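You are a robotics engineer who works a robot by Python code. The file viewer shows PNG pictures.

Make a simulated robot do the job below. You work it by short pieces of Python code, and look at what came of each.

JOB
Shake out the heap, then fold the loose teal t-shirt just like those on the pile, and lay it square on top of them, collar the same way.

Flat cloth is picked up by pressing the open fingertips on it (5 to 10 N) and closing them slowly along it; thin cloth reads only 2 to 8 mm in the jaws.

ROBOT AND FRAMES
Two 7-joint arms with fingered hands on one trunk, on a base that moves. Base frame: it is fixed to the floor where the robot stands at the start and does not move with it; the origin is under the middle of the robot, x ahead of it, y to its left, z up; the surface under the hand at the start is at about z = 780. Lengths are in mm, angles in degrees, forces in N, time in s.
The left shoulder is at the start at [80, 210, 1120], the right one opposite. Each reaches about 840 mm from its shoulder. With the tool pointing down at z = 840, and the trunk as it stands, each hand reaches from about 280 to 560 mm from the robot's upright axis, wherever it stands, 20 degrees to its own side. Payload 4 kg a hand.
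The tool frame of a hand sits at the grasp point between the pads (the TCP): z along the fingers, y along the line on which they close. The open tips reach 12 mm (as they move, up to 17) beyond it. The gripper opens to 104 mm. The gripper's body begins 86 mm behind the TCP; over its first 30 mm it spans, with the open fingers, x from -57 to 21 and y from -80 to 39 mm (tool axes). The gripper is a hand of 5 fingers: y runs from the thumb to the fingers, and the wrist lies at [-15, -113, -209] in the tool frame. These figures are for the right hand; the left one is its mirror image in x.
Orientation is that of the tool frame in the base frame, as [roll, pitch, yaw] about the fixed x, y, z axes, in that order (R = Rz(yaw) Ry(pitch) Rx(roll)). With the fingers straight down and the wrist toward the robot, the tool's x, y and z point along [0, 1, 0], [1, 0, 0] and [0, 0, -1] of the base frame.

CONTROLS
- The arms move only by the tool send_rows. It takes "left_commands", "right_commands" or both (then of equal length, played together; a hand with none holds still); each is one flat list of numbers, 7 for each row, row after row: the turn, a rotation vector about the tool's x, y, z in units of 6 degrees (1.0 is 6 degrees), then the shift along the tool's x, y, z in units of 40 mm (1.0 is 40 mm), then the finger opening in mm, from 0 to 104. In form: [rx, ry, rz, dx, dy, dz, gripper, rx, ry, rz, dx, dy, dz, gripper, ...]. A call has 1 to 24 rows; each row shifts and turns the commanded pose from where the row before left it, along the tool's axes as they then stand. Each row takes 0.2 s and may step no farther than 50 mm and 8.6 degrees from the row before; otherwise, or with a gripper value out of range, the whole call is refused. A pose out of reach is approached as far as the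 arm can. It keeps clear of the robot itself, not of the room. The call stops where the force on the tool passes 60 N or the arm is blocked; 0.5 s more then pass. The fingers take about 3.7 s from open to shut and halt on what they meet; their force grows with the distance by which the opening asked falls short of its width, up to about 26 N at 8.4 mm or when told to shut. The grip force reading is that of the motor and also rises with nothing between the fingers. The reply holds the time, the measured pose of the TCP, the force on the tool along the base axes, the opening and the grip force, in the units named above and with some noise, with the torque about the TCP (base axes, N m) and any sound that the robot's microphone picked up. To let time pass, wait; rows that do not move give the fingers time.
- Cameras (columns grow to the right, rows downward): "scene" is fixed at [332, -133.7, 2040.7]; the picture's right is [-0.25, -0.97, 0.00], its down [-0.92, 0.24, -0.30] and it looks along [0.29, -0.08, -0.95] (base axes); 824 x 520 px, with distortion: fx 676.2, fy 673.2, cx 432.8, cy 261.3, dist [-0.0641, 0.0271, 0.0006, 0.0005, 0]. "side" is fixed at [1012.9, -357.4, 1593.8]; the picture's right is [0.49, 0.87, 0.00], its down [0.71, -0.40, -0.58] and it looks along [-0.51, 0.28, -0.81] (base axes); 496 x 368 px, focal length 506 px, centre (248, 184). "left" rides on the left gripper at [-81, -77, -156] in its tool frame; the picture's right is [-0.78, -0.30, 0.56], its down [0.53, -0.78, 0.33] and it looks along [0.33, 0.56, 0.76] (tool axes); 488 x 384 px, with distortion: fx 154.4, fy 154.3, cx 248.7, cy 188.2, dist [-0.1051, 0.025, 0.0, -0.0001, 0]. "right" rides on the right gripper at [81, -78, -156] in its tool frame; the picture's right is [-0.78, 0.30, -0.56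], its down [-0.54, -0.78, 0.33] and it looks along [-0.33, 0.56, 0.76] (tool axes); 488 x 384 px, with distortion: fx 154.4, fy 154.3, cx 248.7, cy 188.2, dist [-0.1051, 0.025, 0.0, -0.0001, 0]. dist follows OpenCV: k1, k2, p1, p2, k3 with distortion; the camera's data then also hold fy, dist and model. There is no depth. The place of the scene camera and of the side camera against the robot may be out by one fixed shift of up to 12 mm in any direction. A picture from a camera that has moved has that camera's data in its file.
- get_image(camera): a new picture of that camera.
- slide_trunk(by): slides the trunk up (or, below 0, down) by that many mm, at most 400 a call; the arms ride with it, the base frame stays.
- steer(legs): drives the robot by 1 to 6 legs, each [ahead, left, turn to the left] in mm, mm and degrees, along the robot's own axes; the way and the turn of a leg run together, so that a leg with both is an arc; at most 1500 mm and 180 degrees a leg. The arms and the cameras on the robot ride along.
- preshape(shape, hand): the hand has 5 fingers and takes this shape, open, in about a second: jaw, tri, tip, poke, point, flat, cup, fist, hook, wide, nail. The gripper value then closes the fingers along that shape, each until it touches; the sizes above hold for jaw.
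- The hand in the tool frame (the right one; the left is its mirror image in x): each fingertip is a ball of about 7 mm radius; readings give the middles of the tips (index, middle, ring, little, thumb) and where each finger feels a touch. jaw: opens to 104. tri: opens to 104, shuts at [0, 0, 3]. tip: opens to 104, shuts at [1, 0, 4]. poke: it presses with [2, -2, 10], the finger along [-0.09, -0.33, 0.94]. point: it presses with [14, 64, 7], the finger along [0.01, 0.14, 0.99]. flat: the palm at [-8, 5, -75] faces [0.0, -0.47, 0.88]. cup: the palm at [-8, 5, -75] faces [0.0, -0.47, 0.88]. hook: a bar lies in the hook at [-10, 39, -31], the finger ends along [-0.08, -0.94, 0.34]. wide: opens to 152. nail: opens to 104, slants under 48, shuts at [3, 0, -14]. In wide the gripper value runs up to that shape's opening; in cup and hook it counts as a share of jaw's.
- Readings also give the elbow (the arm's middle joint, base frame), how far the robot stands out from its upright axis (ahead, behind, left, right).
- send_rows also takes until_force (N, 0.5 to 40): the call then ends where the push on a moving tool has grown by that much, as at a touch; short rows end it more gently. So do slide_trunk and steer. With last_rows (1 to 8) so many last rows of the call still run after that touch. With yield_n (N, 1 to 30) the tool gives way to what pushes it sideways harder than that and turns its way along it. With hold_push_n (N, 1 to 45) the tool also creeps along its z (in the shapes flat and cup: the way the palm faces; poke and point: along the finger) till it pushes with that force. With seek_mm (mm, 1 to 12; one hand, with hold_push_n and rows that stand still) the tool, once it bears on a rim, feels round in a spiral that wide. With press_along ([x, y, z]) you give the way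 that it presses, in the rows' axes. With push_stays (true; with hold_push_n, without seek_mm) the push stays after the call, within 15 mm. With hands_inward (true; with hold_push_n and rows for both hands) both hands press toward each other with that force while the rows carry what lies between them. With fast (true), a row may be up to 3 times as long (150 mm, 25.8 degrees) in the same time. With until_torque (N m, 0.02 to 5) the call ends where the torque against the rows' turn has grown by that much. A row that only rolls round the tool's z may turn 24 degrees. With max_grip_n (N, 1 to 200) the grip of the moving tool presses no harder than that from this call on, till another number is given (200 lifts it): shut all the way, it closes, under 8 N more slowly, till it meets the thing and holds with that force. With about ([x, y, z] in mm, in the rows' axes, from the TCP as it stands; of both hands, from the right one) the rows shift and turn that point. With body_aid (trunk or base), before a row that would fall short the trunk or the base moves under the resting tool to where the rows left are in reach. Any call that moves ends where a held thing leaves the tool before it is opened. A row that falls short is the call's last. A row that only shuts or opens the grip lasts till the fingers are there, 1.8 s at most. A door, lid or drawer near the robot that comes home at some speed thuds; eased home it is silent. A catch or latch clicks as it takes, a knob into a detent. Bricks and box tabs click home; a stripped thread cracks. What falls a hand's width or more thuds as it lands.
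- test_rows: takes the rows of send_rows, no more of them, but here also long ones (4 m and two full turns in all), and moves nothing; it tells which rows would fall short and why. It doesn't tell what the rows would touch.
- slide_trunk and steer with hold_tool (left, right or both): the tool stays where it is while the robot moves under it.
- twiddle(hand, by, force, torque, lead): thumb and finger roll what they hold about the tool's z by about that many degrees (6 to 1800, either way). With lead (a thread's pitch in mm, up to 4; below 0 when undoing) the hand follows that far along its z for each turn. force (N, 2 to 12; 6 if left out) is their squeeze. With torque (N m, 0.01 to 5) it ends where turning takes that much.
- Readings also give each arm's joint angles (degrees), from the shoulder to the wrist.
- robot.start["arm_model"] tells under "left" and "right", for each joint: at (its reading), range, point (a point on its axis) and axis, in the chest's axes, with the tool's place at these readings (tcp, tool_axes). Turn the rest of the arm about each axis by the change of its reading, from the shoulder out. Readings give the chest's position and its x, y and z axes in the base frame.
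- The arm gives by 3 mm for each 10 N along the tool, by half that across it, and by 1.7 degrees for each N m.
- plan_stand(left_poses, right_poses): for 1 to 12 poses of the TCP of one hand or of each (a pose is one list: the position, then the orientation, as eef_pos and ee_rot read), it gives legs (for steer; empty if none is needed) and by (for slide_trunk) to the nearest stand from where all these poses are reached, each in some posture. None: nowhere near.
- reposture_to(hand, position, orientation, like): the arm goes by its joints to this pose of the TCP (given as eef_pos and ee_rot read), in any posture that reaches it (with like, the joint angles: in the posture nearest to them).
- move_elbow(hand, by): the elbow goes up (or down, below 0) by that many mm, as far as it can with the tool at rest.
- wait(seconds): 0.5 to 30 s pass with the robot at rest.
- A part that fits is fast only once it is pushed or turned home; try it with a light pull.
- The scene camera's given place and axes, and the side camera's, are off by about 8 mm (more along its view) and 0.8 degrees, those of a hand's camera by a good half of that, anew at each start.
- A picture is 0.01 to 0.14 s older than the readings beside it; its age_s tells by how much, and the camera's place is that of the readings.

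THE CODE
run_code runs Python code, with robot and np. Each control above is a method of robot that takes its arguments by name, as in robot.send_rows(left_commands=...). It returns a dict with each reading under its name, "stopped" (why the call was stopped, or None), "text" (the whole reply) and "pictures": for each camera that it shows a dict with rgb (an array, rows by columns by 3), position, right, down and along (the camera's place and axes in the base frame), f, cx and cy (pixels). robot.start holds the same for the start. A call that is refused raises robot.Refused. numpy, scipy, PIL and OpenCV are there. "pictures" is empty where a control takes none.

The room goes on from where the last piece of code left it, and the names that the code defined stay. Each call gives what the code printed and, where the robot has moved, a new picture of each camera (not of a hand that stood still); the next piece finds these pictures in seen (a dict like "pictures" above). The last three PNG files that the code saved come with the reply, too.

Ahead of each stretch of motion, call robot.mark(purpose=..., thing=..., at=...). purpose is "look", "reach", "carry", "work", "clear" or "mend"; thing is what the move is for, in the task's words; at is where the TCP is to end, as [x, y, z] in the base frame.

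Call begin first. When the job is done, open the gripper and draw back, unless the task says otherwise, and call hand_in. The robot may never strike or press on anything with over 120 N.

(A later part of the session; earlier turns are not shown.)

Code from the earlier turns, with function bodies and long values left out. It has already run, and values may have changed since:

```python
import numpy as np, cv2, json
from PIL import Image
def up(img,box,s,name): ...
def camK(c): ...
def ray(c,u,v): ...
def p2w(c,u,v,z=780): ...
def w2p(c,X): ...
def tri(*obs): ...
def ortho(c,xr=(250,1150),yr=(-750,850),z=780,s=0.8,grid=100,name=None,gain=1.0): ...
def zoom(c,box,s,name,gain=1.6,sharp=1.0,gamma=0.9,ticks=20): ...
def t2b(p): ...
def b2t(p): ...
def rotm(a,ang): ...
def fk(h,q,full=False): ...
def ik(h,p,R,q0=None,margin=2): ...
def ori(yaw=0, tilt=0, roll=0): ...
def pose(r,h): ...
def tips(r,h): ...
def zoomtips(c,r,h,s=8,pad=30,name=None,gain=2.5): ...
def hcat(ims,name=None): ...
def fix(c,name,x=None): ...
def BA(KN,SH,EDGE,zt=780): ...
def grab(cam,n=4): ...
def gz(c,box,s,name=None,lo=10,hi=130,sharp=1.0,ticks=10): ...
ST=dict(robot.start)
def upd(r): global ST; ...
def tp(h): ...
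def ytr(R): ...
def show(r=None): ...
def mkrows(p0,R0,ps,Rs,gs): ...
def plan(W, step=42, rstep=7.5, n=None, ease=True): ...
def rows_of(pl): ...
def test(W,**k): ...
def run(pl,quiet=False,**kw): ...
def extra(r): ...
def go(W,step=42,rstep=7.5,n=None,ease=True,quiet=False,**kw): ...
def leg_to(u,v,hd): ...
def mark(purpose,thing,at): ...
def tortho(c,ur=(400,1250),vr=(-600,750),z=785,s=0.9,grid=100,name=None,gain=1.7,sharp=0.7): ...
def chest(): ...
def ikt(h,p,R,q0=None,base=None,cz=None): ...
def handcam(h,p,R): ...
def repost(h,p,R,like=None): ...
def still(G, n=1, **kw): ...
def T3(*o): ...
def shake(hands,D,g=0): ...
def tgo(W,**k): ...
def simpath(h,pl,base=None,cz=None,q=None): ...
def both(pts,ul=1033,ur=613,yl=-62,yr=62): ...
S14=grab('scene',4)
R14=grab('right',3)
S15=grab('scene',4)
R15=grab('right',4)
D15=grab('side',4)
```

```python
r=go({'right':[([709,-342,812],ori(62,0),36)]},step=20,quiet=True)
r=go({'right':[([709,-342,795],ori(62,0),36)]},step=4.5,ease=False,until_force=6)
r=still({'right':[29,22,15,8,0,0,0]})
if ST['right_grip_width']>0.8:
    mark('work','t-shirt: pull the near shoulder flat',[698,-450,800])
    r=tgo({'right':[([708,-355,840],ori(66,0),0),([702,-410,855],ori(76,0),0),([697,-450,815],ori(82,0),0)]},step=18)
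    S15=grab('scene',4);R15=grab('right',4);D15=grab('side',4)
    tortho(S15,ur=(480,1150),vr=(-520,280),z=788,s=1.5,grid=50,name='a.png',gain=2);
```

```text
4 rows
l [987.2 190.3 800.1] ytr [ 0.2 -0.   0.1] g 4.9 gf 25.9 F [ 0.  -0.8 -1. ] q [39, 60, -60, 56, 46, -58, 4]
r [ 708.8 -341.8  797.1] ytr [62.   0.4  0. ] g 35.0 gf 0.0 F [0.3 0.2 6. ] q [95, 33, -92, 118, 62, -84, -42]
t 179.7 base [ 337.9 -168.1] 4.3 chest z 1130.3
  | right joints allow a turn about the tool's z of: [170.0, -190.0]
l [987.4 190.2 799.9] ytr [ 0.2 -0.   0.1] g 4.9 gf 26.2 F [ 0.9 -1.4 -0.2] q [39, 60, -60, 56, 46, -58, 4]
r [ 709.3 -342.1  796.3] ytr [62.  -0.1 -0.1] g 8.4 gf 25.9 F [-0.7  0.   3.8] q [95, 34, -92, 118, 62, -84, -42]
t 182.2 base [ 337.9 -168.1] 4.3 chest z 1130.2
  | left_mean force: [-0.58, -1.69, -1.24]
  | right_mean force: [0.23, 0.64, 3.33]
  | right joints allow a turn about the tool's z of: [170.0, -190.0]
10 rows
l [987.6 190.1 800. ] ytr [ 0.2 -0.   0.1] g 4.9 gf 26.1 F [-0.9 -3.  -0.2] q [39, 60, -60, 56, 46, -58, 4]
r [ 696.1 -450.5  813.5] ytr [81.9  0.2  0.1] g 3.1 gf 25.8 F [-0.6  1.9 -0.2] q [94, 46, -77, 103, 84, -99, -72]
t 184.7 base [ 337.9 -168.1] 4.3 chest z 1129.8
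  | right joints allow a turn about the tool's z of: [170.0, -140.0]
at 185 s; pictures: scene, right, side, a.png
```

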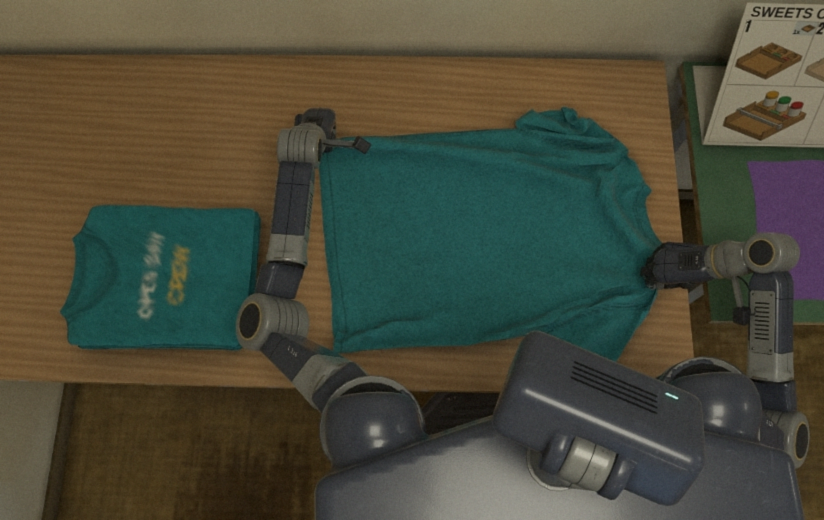

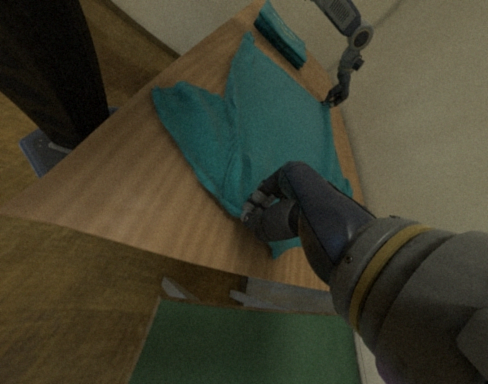

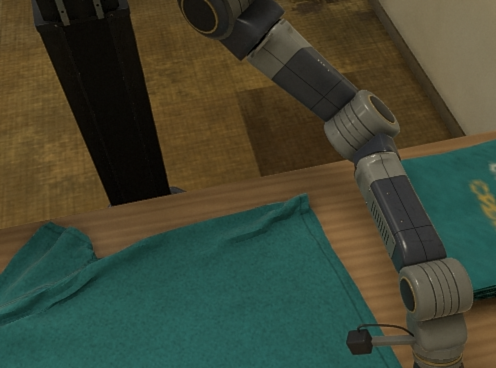

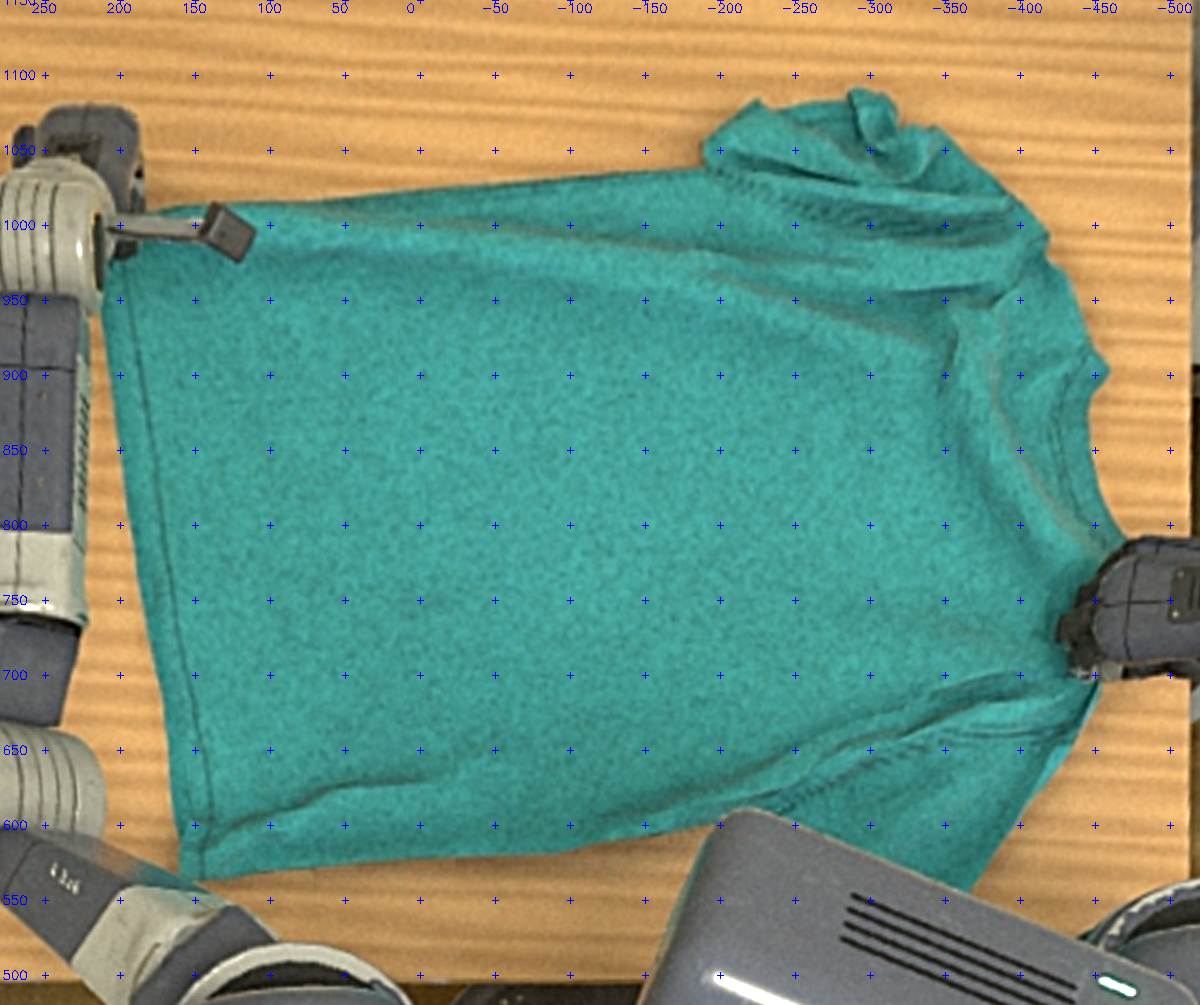

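```python
r=go({'right':[([695,-452,798],ori(82,0),0)]},step=8,ease=False,quiet=True)
mark('reach','far sleeve of the t-shirt',[1075,-300,795])
still({'right':[28]})
r=tgo({'right':[([700,-458,850],ori(78,0),40),([880,-400,900],ori(40,0),40),([1040,-350,885],ori(10,5),40)]},step=40)
S16=grab('scene',10);R16=grab('right',8);D16=grab('side',4)
tortho(S16,ur=(480,1150),vr=(-520,280),z=788,s=1.5,grid=50,name='a.png',gain=2);
gz(S16,(505,95,625,175),9,'b.png',lo=35,hi=105,sharp=1.2)
gz(R16,(140,130,300,290),7,'c.png',lo=25,hi=105,sharp=1.0);
```

```text
l [987.5 190.  800. ] ytr [ 0.2 -0.   0.1] g 4.9 gf 26.1 F [-1.7 -1.3 -1.3] q [39, 60, -60, 56, 46, -58, 4]
r [ 695.3 -452.   798. ] ytr [82.  -0.4  0. ] g 28.3 gf 0.1 F [-0.9  0.4  0.5] q [95, 44, -79, 102, 82, -98, -74]
t 186.8 base [ 337.9 -168.1] 4.3 chest z 1129.8
  | left_mean force: [-1.88, -0.79, -0.67]
  | right_mean force: [-1.14, 0.16, 0.39]
  | right joints allow a turn about the tool's z of: [170.0, -140.0]
13 rows
l [987.5 190.4 799.9] ytr [ 0.2 -0.   0.1] g 4.9 gf 25.9 F [-1.8 -2.2 -2.6] q [40, 60, -60, 57, 46, -58, 4]
r [1040.7 -350.3  886. ] ytr [10.   5.1 -0. ] g 39.9 gf 0.0 F [ 1.2 -0.3 -2.8] q [35, 67, -63, 66, 46, -63, 17]
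t 189.9 base [ 337.9 -168.1] 4.3 chest z 1130.2
  | right joints allow a turn about the tool's z of: [100.0, -70.0]
at 190 s; pictures: scene, right, side, a.png, b.png, c.png
```

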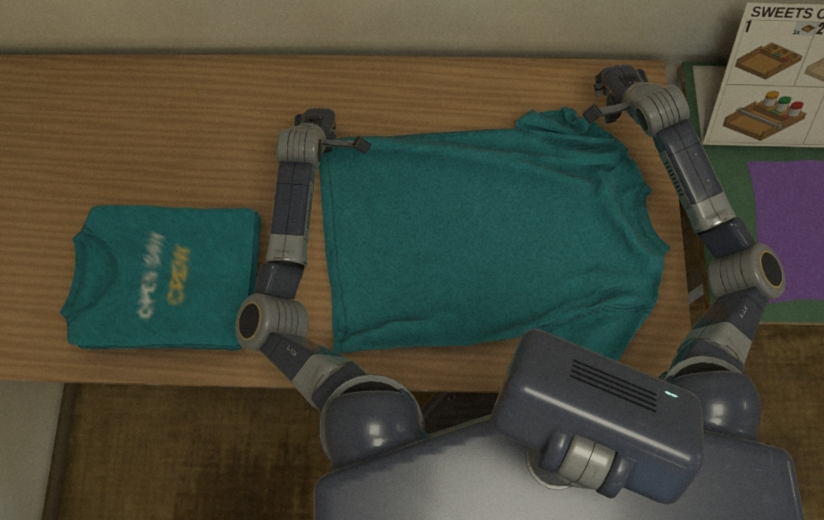

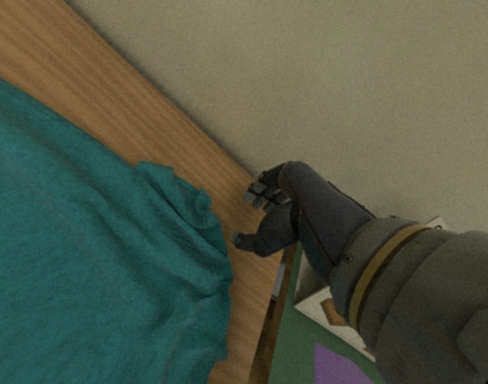

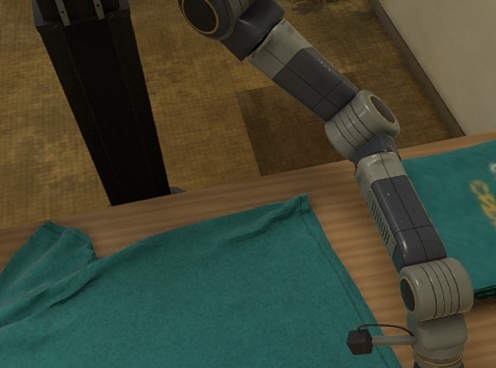

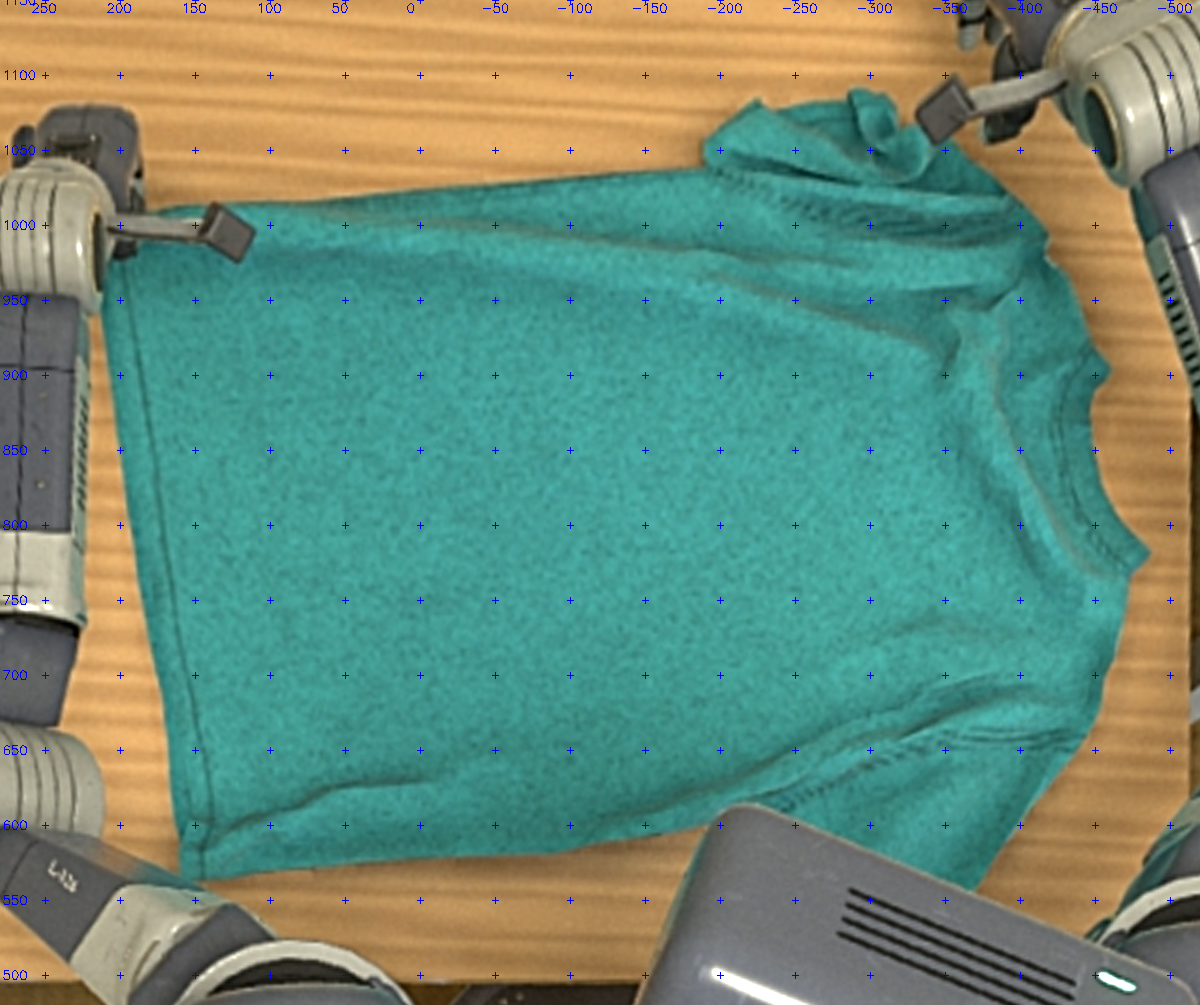

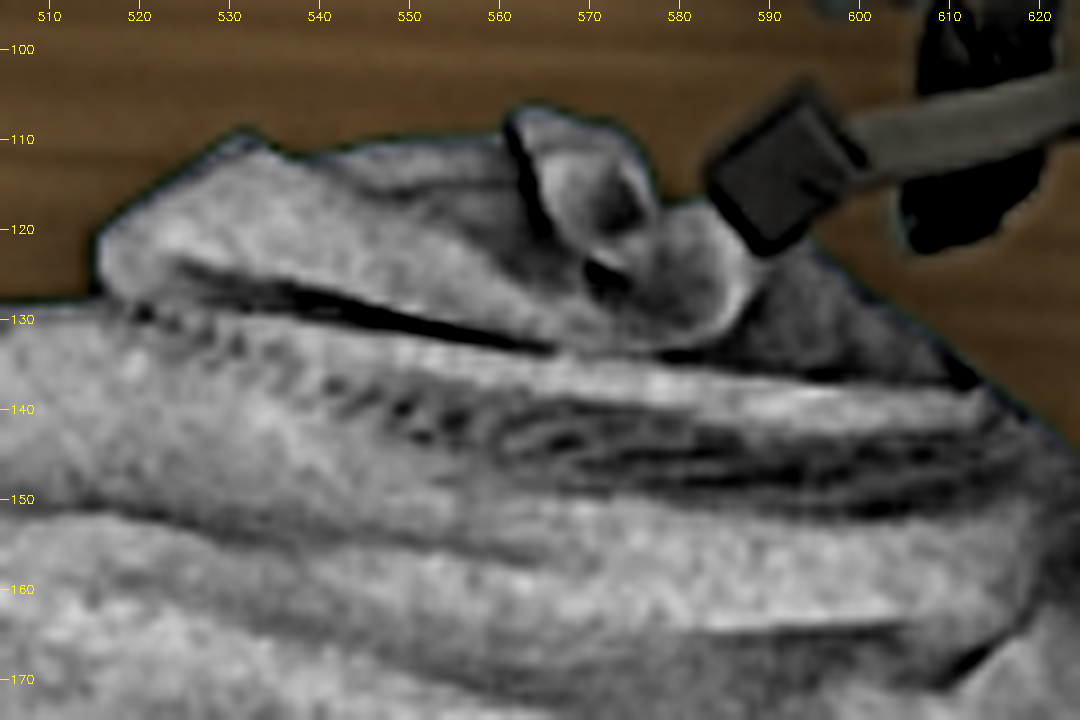

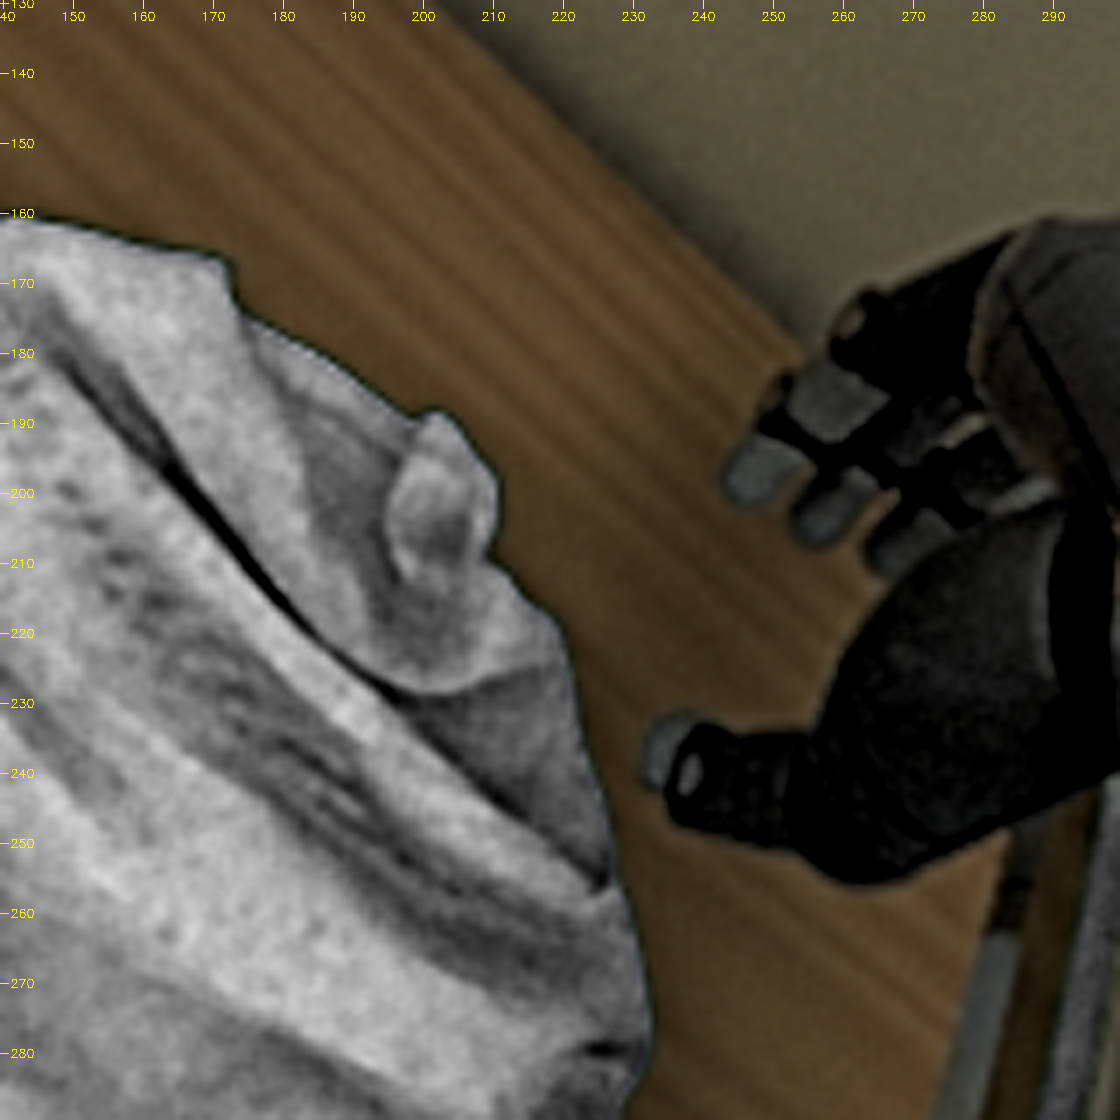

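```python
print('curl far',T3((S16,563,107),(R16,202,189)),'curl mid',T3((S16,568,116),(R16,199,202)),'lower corner',T3((S16,531,109),(R16,171,166)),'cuff mid',T3((S16,555,110),(R16,193,185)))
tortho(D16,ur=(470,800),vr=(-420,220),z=788,s=1.8,grid=50,name='a.png',gain=2);
tortho(R15,ur=(470,800),vr=(-480,-150),z=788,s=2.5,grid=50,name='b.png',gain=2.2);
```

```text
curl far ([1085.0, -288.0, 799.0], [1.2, 1.2]) curl mid ([1068.0, -299.0, 790.0], [0.1, 0.1]) lower corner ([1084.0, -222.0, 791.0], [1.8, 1.8]) cuff mid ([1081.0, -272.0, 795.0], [2.1, 2.1])
at 190 s; pictures: a.png, b.png
```

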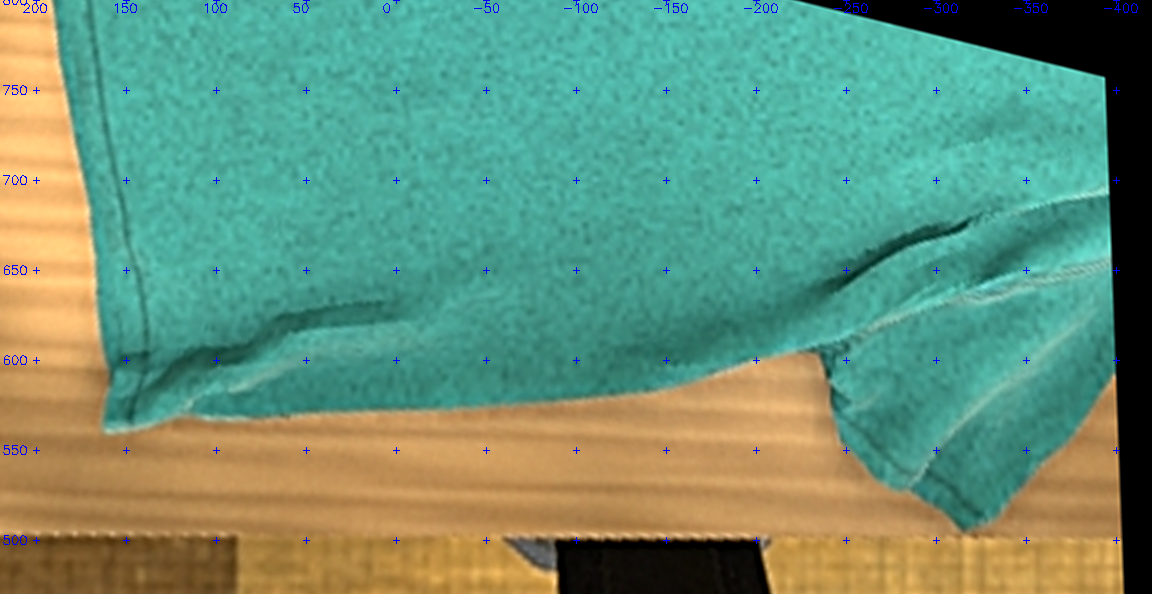

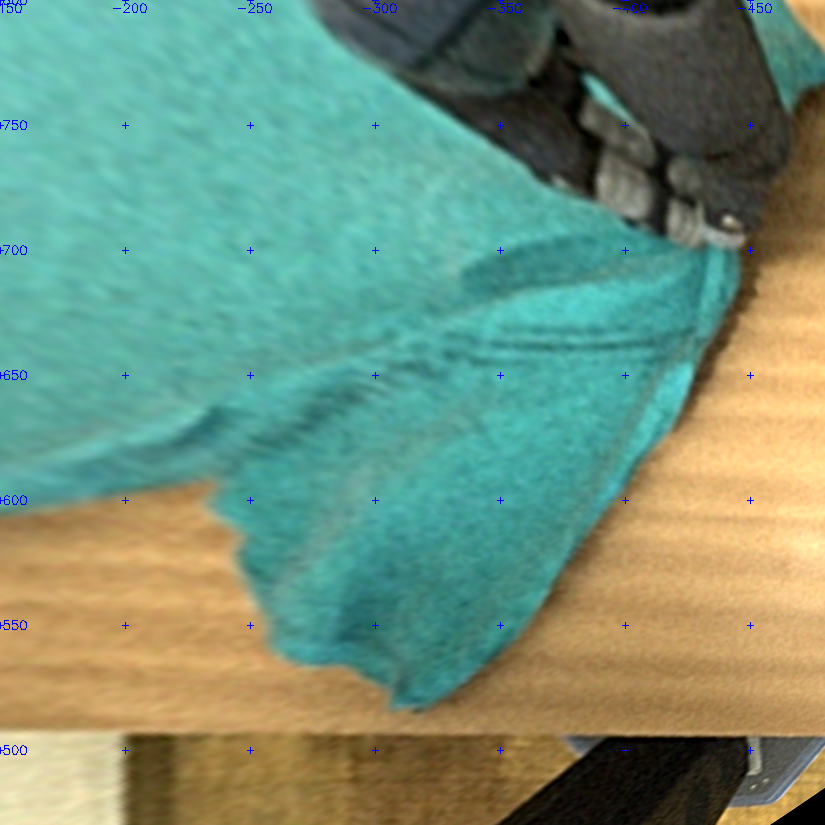

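```python
r=tgo({'right':[([1074,-293,835],ori(5,2),36),([1074,-293,808],ori(5,2),36)]},step=24,quiet=True)
r=go({'right':[([1074,-293,790],ori(5,2),36)]},step=4.5,ease=False,until_force=6)
r=still({'right':[36,36,29,22,15,8,0,0,0]},hold_push_n=6)
if ST['right_grip_width']>0.8:
    mark('work','t-shirt: draw the far sleeve out',[1140,-290,835])
    r=tgo({'right':[([1085,-295,830],ori(5,10),0),([1140,-292,840],ori(0,26),0)]},step=18,rstep=5)
    S17=grab('scene',4);R17=grab('right',4)
    tortho(S17,ur=(480,1220),vr=(-520,280),z=788,s=1.4,grid=50,name='a.png',gain=2);
    gz(R17,(60,170,300,384),5,'c.png',lo=25,hi=105,sharp=1.0,ticks=20);
```

```text
4 rows
STOPPED stopped in row 4 (right hand): the force on the tool changed by as much as was asked; the commanded pose now lies on the row's line, as far along as the tool got
l [987.7 190.4 799.8] ytr [ 0.2 -0.   0.1] g 4.9 gf 25.8 F [-1.1 -1.3 -0.8] q [39, 60, -60, 57, 46, -58, 4]
r [1073.9 -293.2  797.3] ytr [5.  1.9 0. ] g 37.4 gf 0.0 F [-0.7 -1.2  2. ] q [19, 66, -65, 45, 40, -53, 25]
t 193.2 base [ 337.9 -168.1] 4.3 chest z 1129.9
  | right joints allow a turn about the tool's z of: [60.0, -50.0]
  | stopped in row 4 (right hand): the force on the tool changed by as much as was asked; the commanded pose now lies on the row's line, as far along as the tool got
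l [987.4 190.6 799.9] ytr [ 0.2 -0.   0.1] g 4.9 gf 25.8 F [-2.2 -2.1 -0.8] q [39, 60, -60, 56, 46, -58, 4]
r [1074.6 -293.5  793.3] ytr [5.  2.3 0. ] g 5.9 gf 26.3 F [ 0.8 -1.   7.9] q [19, 65, -65, 45, 39, -52, 25]
t 197.1 base [ 337.9 -168.1] 4.3 chest z 1129.9
  | left_mean force: [-1.29, -1.05, -1.04]
  | right_mean force: [-0.17, -0.96, 5.08]
  | right joints allow a turn about the tool's z of: [60.0, -50.0]
7 rows
l [987.6 190.5 799.9] ytr [ 0.2 -0.   0.1] g 4.9 gf 26.1 F [-1.  -1.2 -2.1] q [40, 60, -60, 57, 46, -58, 4]
r [1139.5 -291.1  836.4] ytr [-0.2 25.6  0.1] g 4.5 gf 25.7 F [-0.7 -1.3  0. ] q [18, 62, -62, 45, 9, -35, 50]
t 199.3 base [ 337.9 -168.1] 4.3 chest z 1129.9
  | right joints allow a turn about the tool's z of: [60.0, -20.0]
at 200 s; pictures: scene, right, side, a.png, c.png
```

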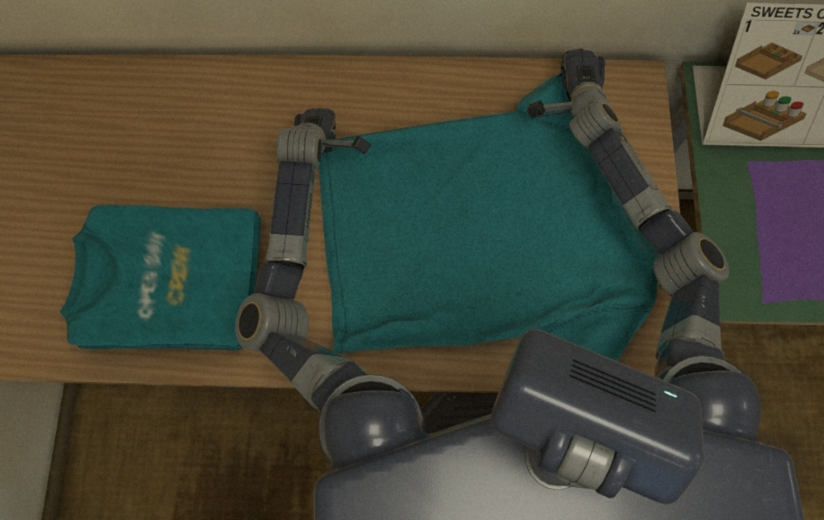

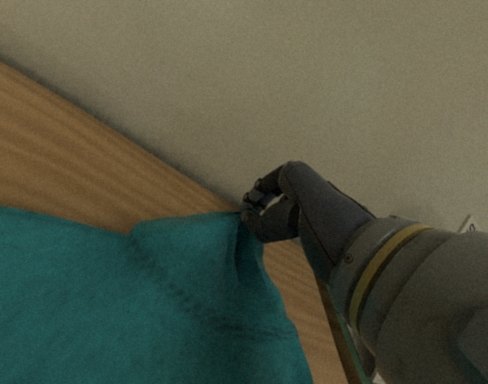

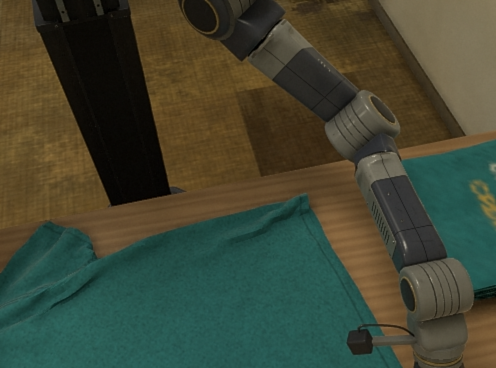

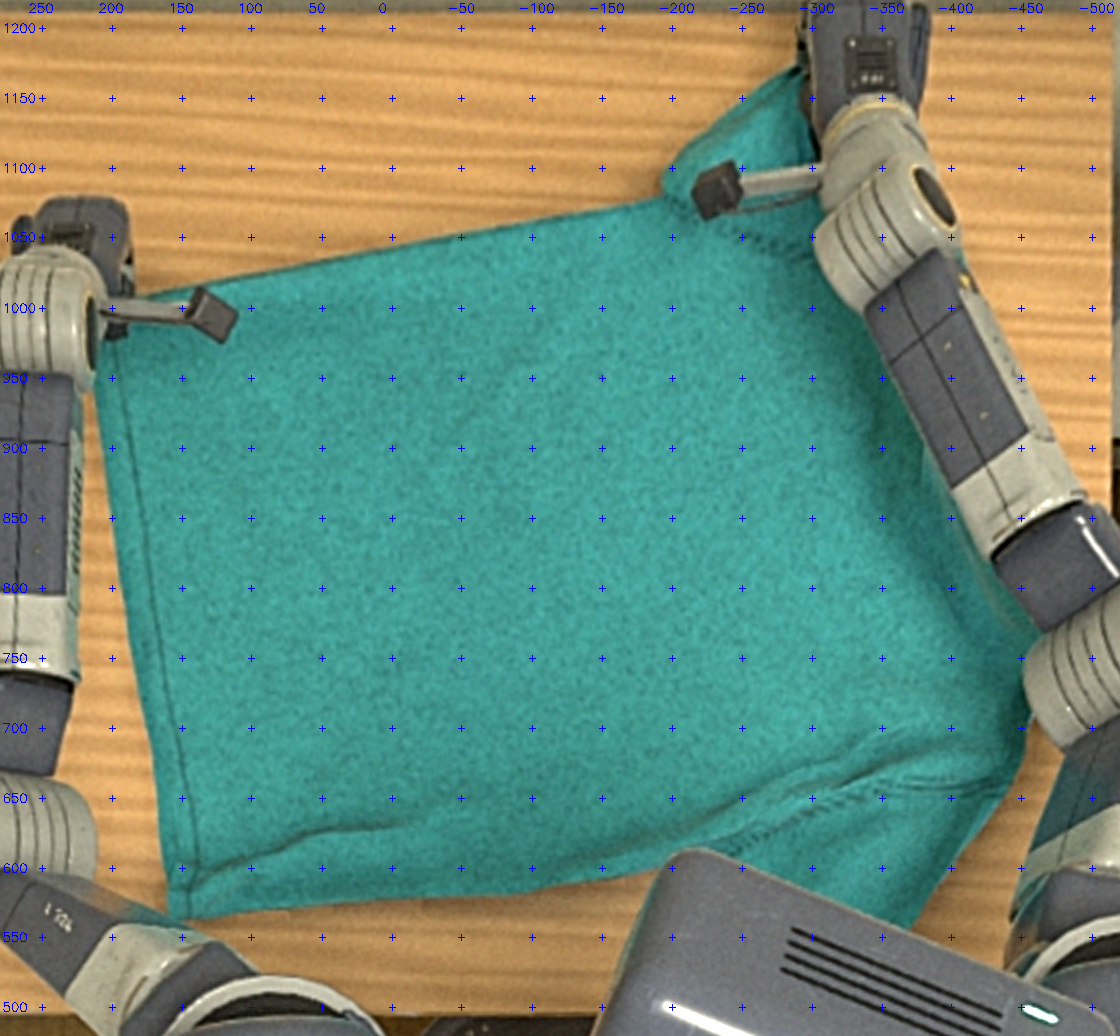

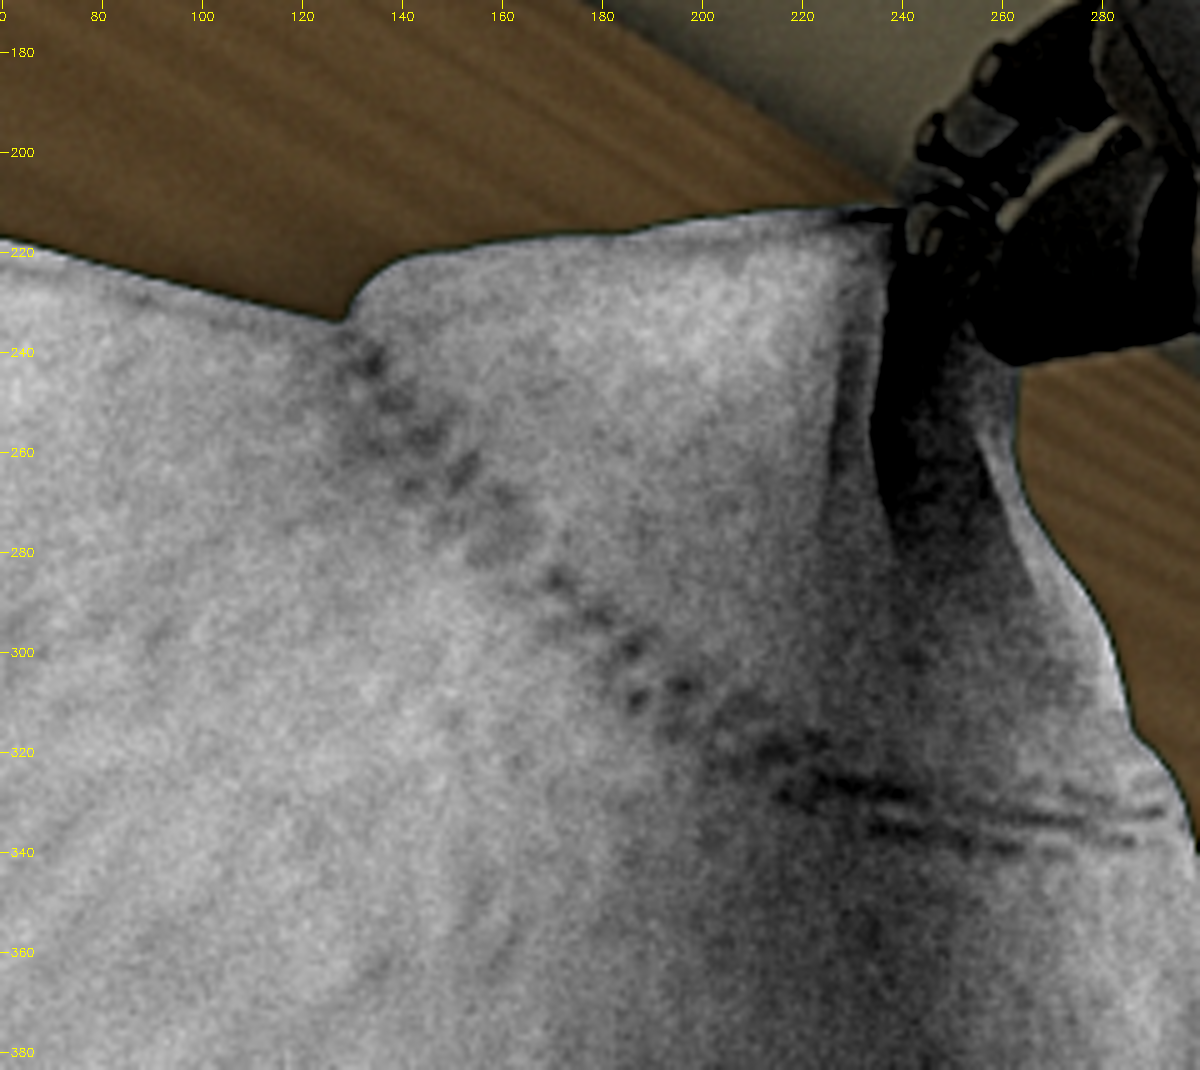

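```python
for z in (790,800,810): print(z,'far tip',b2t(p2w(R17,293,333,z)),'armpit',b2t(p2w(R17,129,233,z)))
print(T3((R17,129,233),(S17,518,110)))
L17=grab('left',3)
tortho(L17,ur=(850,1100),vr=(-150,260),z=788,s=2.5,grid=50,name='a.png',gain=2.2);
zoom(S17,(500,40,690,330),4,'b.png',gain=2.2);
```

```text
790 far tip [1047.2 -405.3  790. ] armpit [1087.1 -191.4  790. ]
800 far tip [1044.3 -392.9  800. ] armpit [1081.6 -192.7  800. ]
810 far tip [1041.3 -380.5  810. ] armpit [1076.1 -194.   810. ]
([1078.0, -193.0, 800.0], [3.4, 3.4])
at 200 s; pictures: a.png, b.png
```

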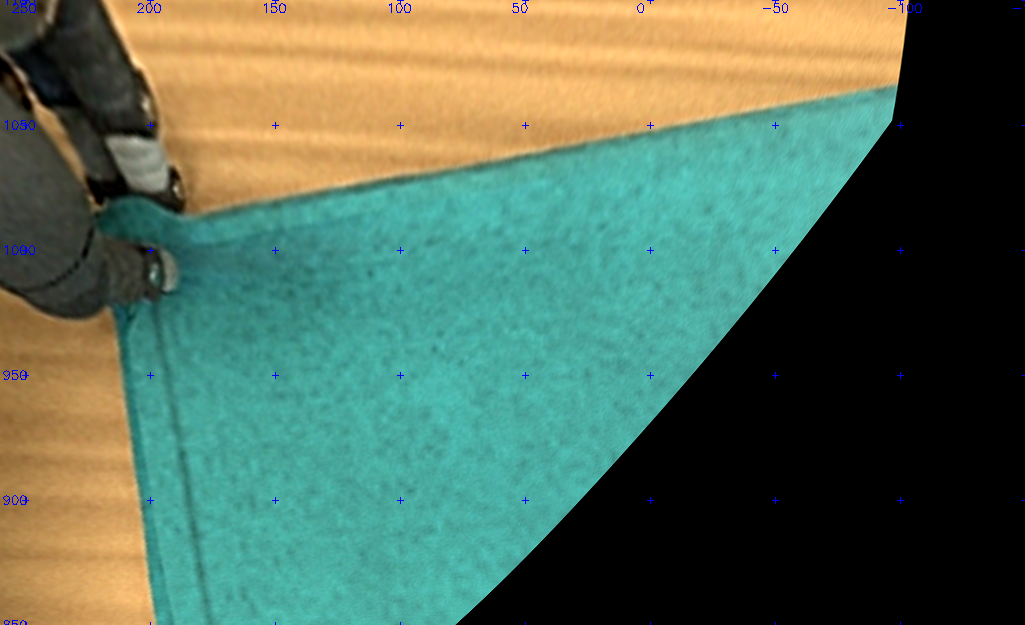

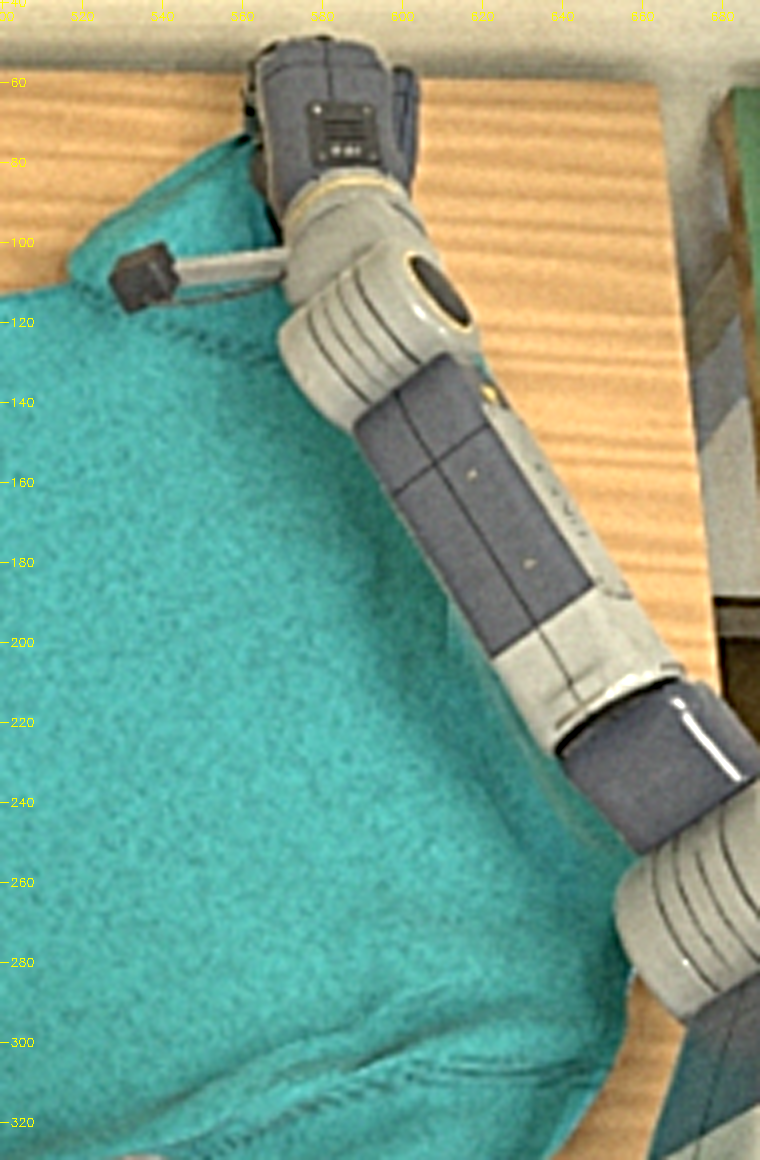

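```python
O=np.array([850,-420.]);EY=np.array([-0.1146,0.9934]);EX=np.array([0.9934,0.1146])
def sh(x,y,z): p=O+x*EX+y*EY; return [p[0],p[1],z]
def unsh(p): d=np.array(p[:2])-O; return np.array([d@EX,d@EY])
def shortho(c,xr=(-330,330),yr=(-120,680),z=790,s=1.4,name=None,gain=2,lines=(-136.5,0,136.5),sharp=0.7):
    xs=np.arange(xr[1],xr[0],-1/s);ys=np.arange(yr[1],yr[0],-1/s);Y,X=np.meshgrid(ys,xs)
    Pt=O+X[...,None]*EX+Y[...,None]*EY
    uv=w2p(c,t2b(np.concatenate([Pt,np.full(X.shape+(1,),z)],-1))).astype(np.float32)
    f=c.get('f32',c['rgb']).astype(np.float32);f=f+sharp*(f-cv2.GaussianBlur(f,(0,0),1.5))
    im=np.clip(cv2.remap(f,uv[...,0],uv[...,1],cv2.INTER_CUBIC)*gain,0,255).astype(np.uint8)
    for x in range(int(np.ceil(xr[0]/50))*50,xr[1]+1,50):
        r=int((xr[1]-x)*s);cv2.putText(im,str(x),(2,r+4),0,0.42,(0,0,255),1)
        for y in range(int(np.ceil(yr[0]/50))*50,yr[1]+1,50): cv2.drawMarker(im,(int((yr[1]-y)*s),r),(0,0,255),cv2.MARKER_CROSS,7,1)
    for y in range(int(np.ceil(yr[0]/50))*50,yr[1]+1,50): cv2.putText(im,str(y),(int((yr[1]-y)*s)-14,12),0,0.42,(0,0,255),1)
    for x in lines:
        r=int((xr[1]-x)*s)
        for k in range(0,im.shape[1],14): cv2.line(im,(k,r),(k+4,r),(255,0,0),1)
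    if name: Image.fromarray(im).save(name)
    return im
print(unsh(tp('left')[0]),unsh(tp('right')[0]))
mark('work','t-shirt: fold the far side and sleeve in',sh(-10,95,815))
W={'left':[(sh(186,592,838),ori(3,8),0),(sh(150,593,858),ori(5,15),0),(sh(115,593,850),ori(6,22),0),(sh(90,593,818),ori(6.5,26),0)],
   'right':[(sh(245,94,905),ori(3,28),0),(sh(150,93,940),ori(5,30),0),(sh(55,93,905),ori(6,30),0),(sh(-5,93,828),ori(6.5,30),0)]}
r=tgo(W,step=26)
S18=grab('scene',4);L18=grab('left',3);R18=grab('right',3)
shortho(S18,name='a.png');
```

```text
[206.6 590.7] [302.4  94.8]
15 rows
l [871.6 179.  817.5] ytr [ 6.3 26.1  0.2] g 4.9 gf 25.9 F [-1.3 -2.7  1.7] q [80, 24, -75, 102, 20, -43, 4]
r [ 834.3 -329.9  827.5] ytr [ 6.4 29.9  0. ] g 4.5 gf 25.8 F [ 0.5 -1.4  0.8] q [97, 36, -120, 119, -13, -44, 48]
t 202.9 base [ 337.9 -168.1] 4.3 chest z 1130.4
  | left joints allow a turn about the tool's z of: [210.0, -220.0]
  | right joints allow a turn about the tool's z of: [110.0, -70.0]
at 203 s; pictures: scene, right, left, side, a.png
```

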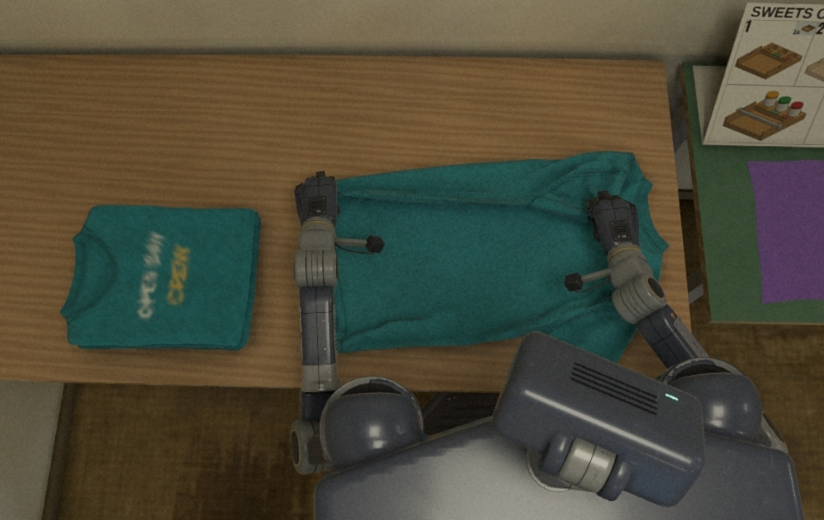

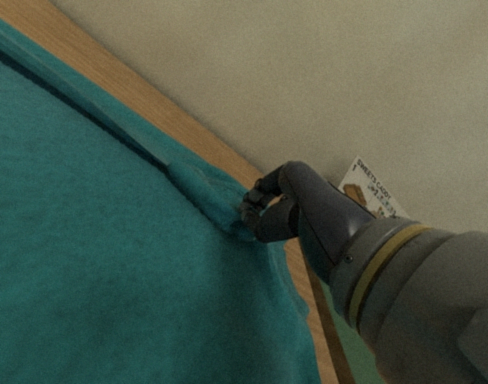

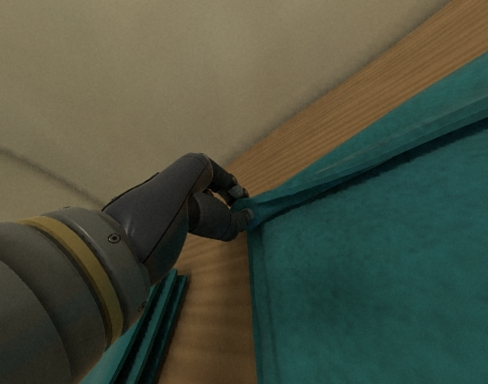

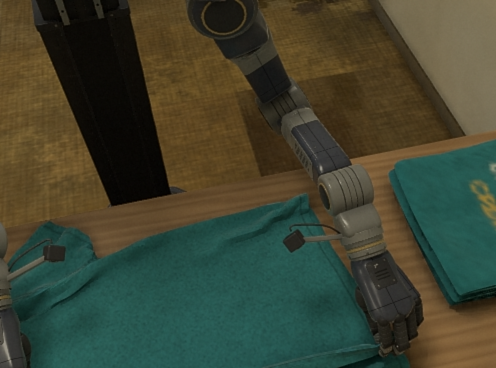

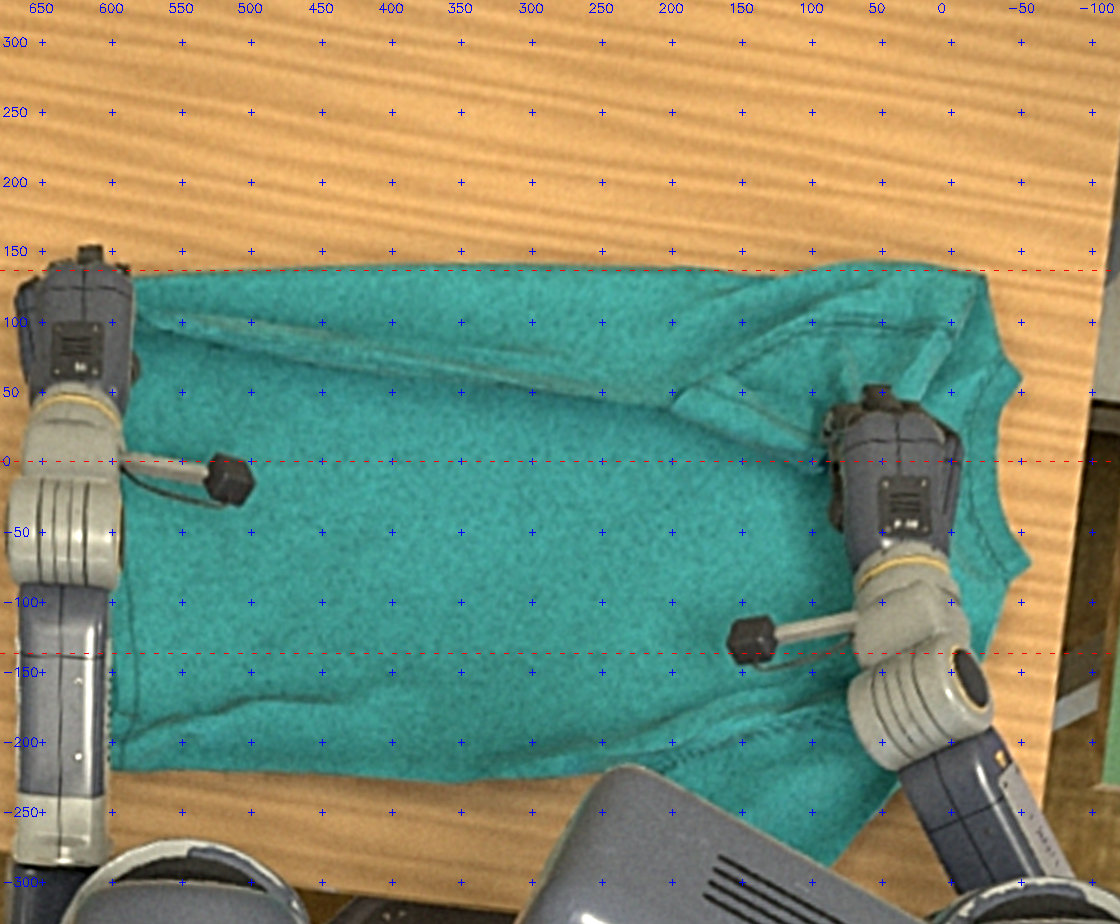

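```python
r=go({'left':[(sh(72,593,802),ori(6.5,20),0)],'right':[(sh(-28,95,804),ori(6.5,22),0)]},step=8,rstep=3,ease=False,quiet=True)
mark('clear','far side of the t-shirt',sh(-150,590,900))
still({'left':[22],'right':[22]})
r=tgo({'left':[(sh(55,594,835),ori(6.5,16),30),(sh(-60,610,890),ori(6.5,5),48)],'right':[(sh(-45,95,838),ori(6.5,18),30),(sh(-130,20,900),ori(20,5),40)]},step=26)
S19=grab('scene',4)
shortho(S19,name='a.png');
```

```text
l [853.2 177.9 802.7] ytr [ 6.5 20.2 -0.1] g 22.4 gf 0.2 F [-0.1 -2.7 -0.7] q [81, 24, -76, 103, 21, -50, 4]
r [ 811.2 -328.6  804.5] ytr [ 6.8 22.2  0. ] g 21.3 gf 0.1 F [ 0.2 -1.6  0.3] q [92, 41, -120, 120, -7, -50, 50]
t 205.8 base [ 337.9 -168.1] 4.3 chest z 1129.4
  | left_mean force: [-0.09, -2.53, -0.65]
  | right_mean force: [-0.29, -1.29, 0.27]
  | left joints allow a turn about the tool's z of: [200.0, -210.0]
  | right joints allow a turn about the tool's z of: [110.0, -60.0]
8 rows
l [720.  178.  890.1] ytr [ 6.7  4.9 -0. ] g 46.9 gf 0.1 F [ 1.9 -0.3 -0.3] q [89, 35, -69, 127, 38, -90, 9]
r [ 718.9 -415.4  901. ] ytr [19.9  5.   0.3] g 37.8 gf 0.1 F [-0.4  0.1  1.2] q [104, 72, -92, 134, 66, -60, 15]
t 207.8 base [ 337.9 -168.1] 4.3 chest z 1129.5
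  | left joints allow a turn about the tool's z of: [210.0, -40.0]
  | right joints allow a turn about the tool's z of: [60.0, -210.0]
at 208 s; pictures: scene, right, left, side, a.png
```

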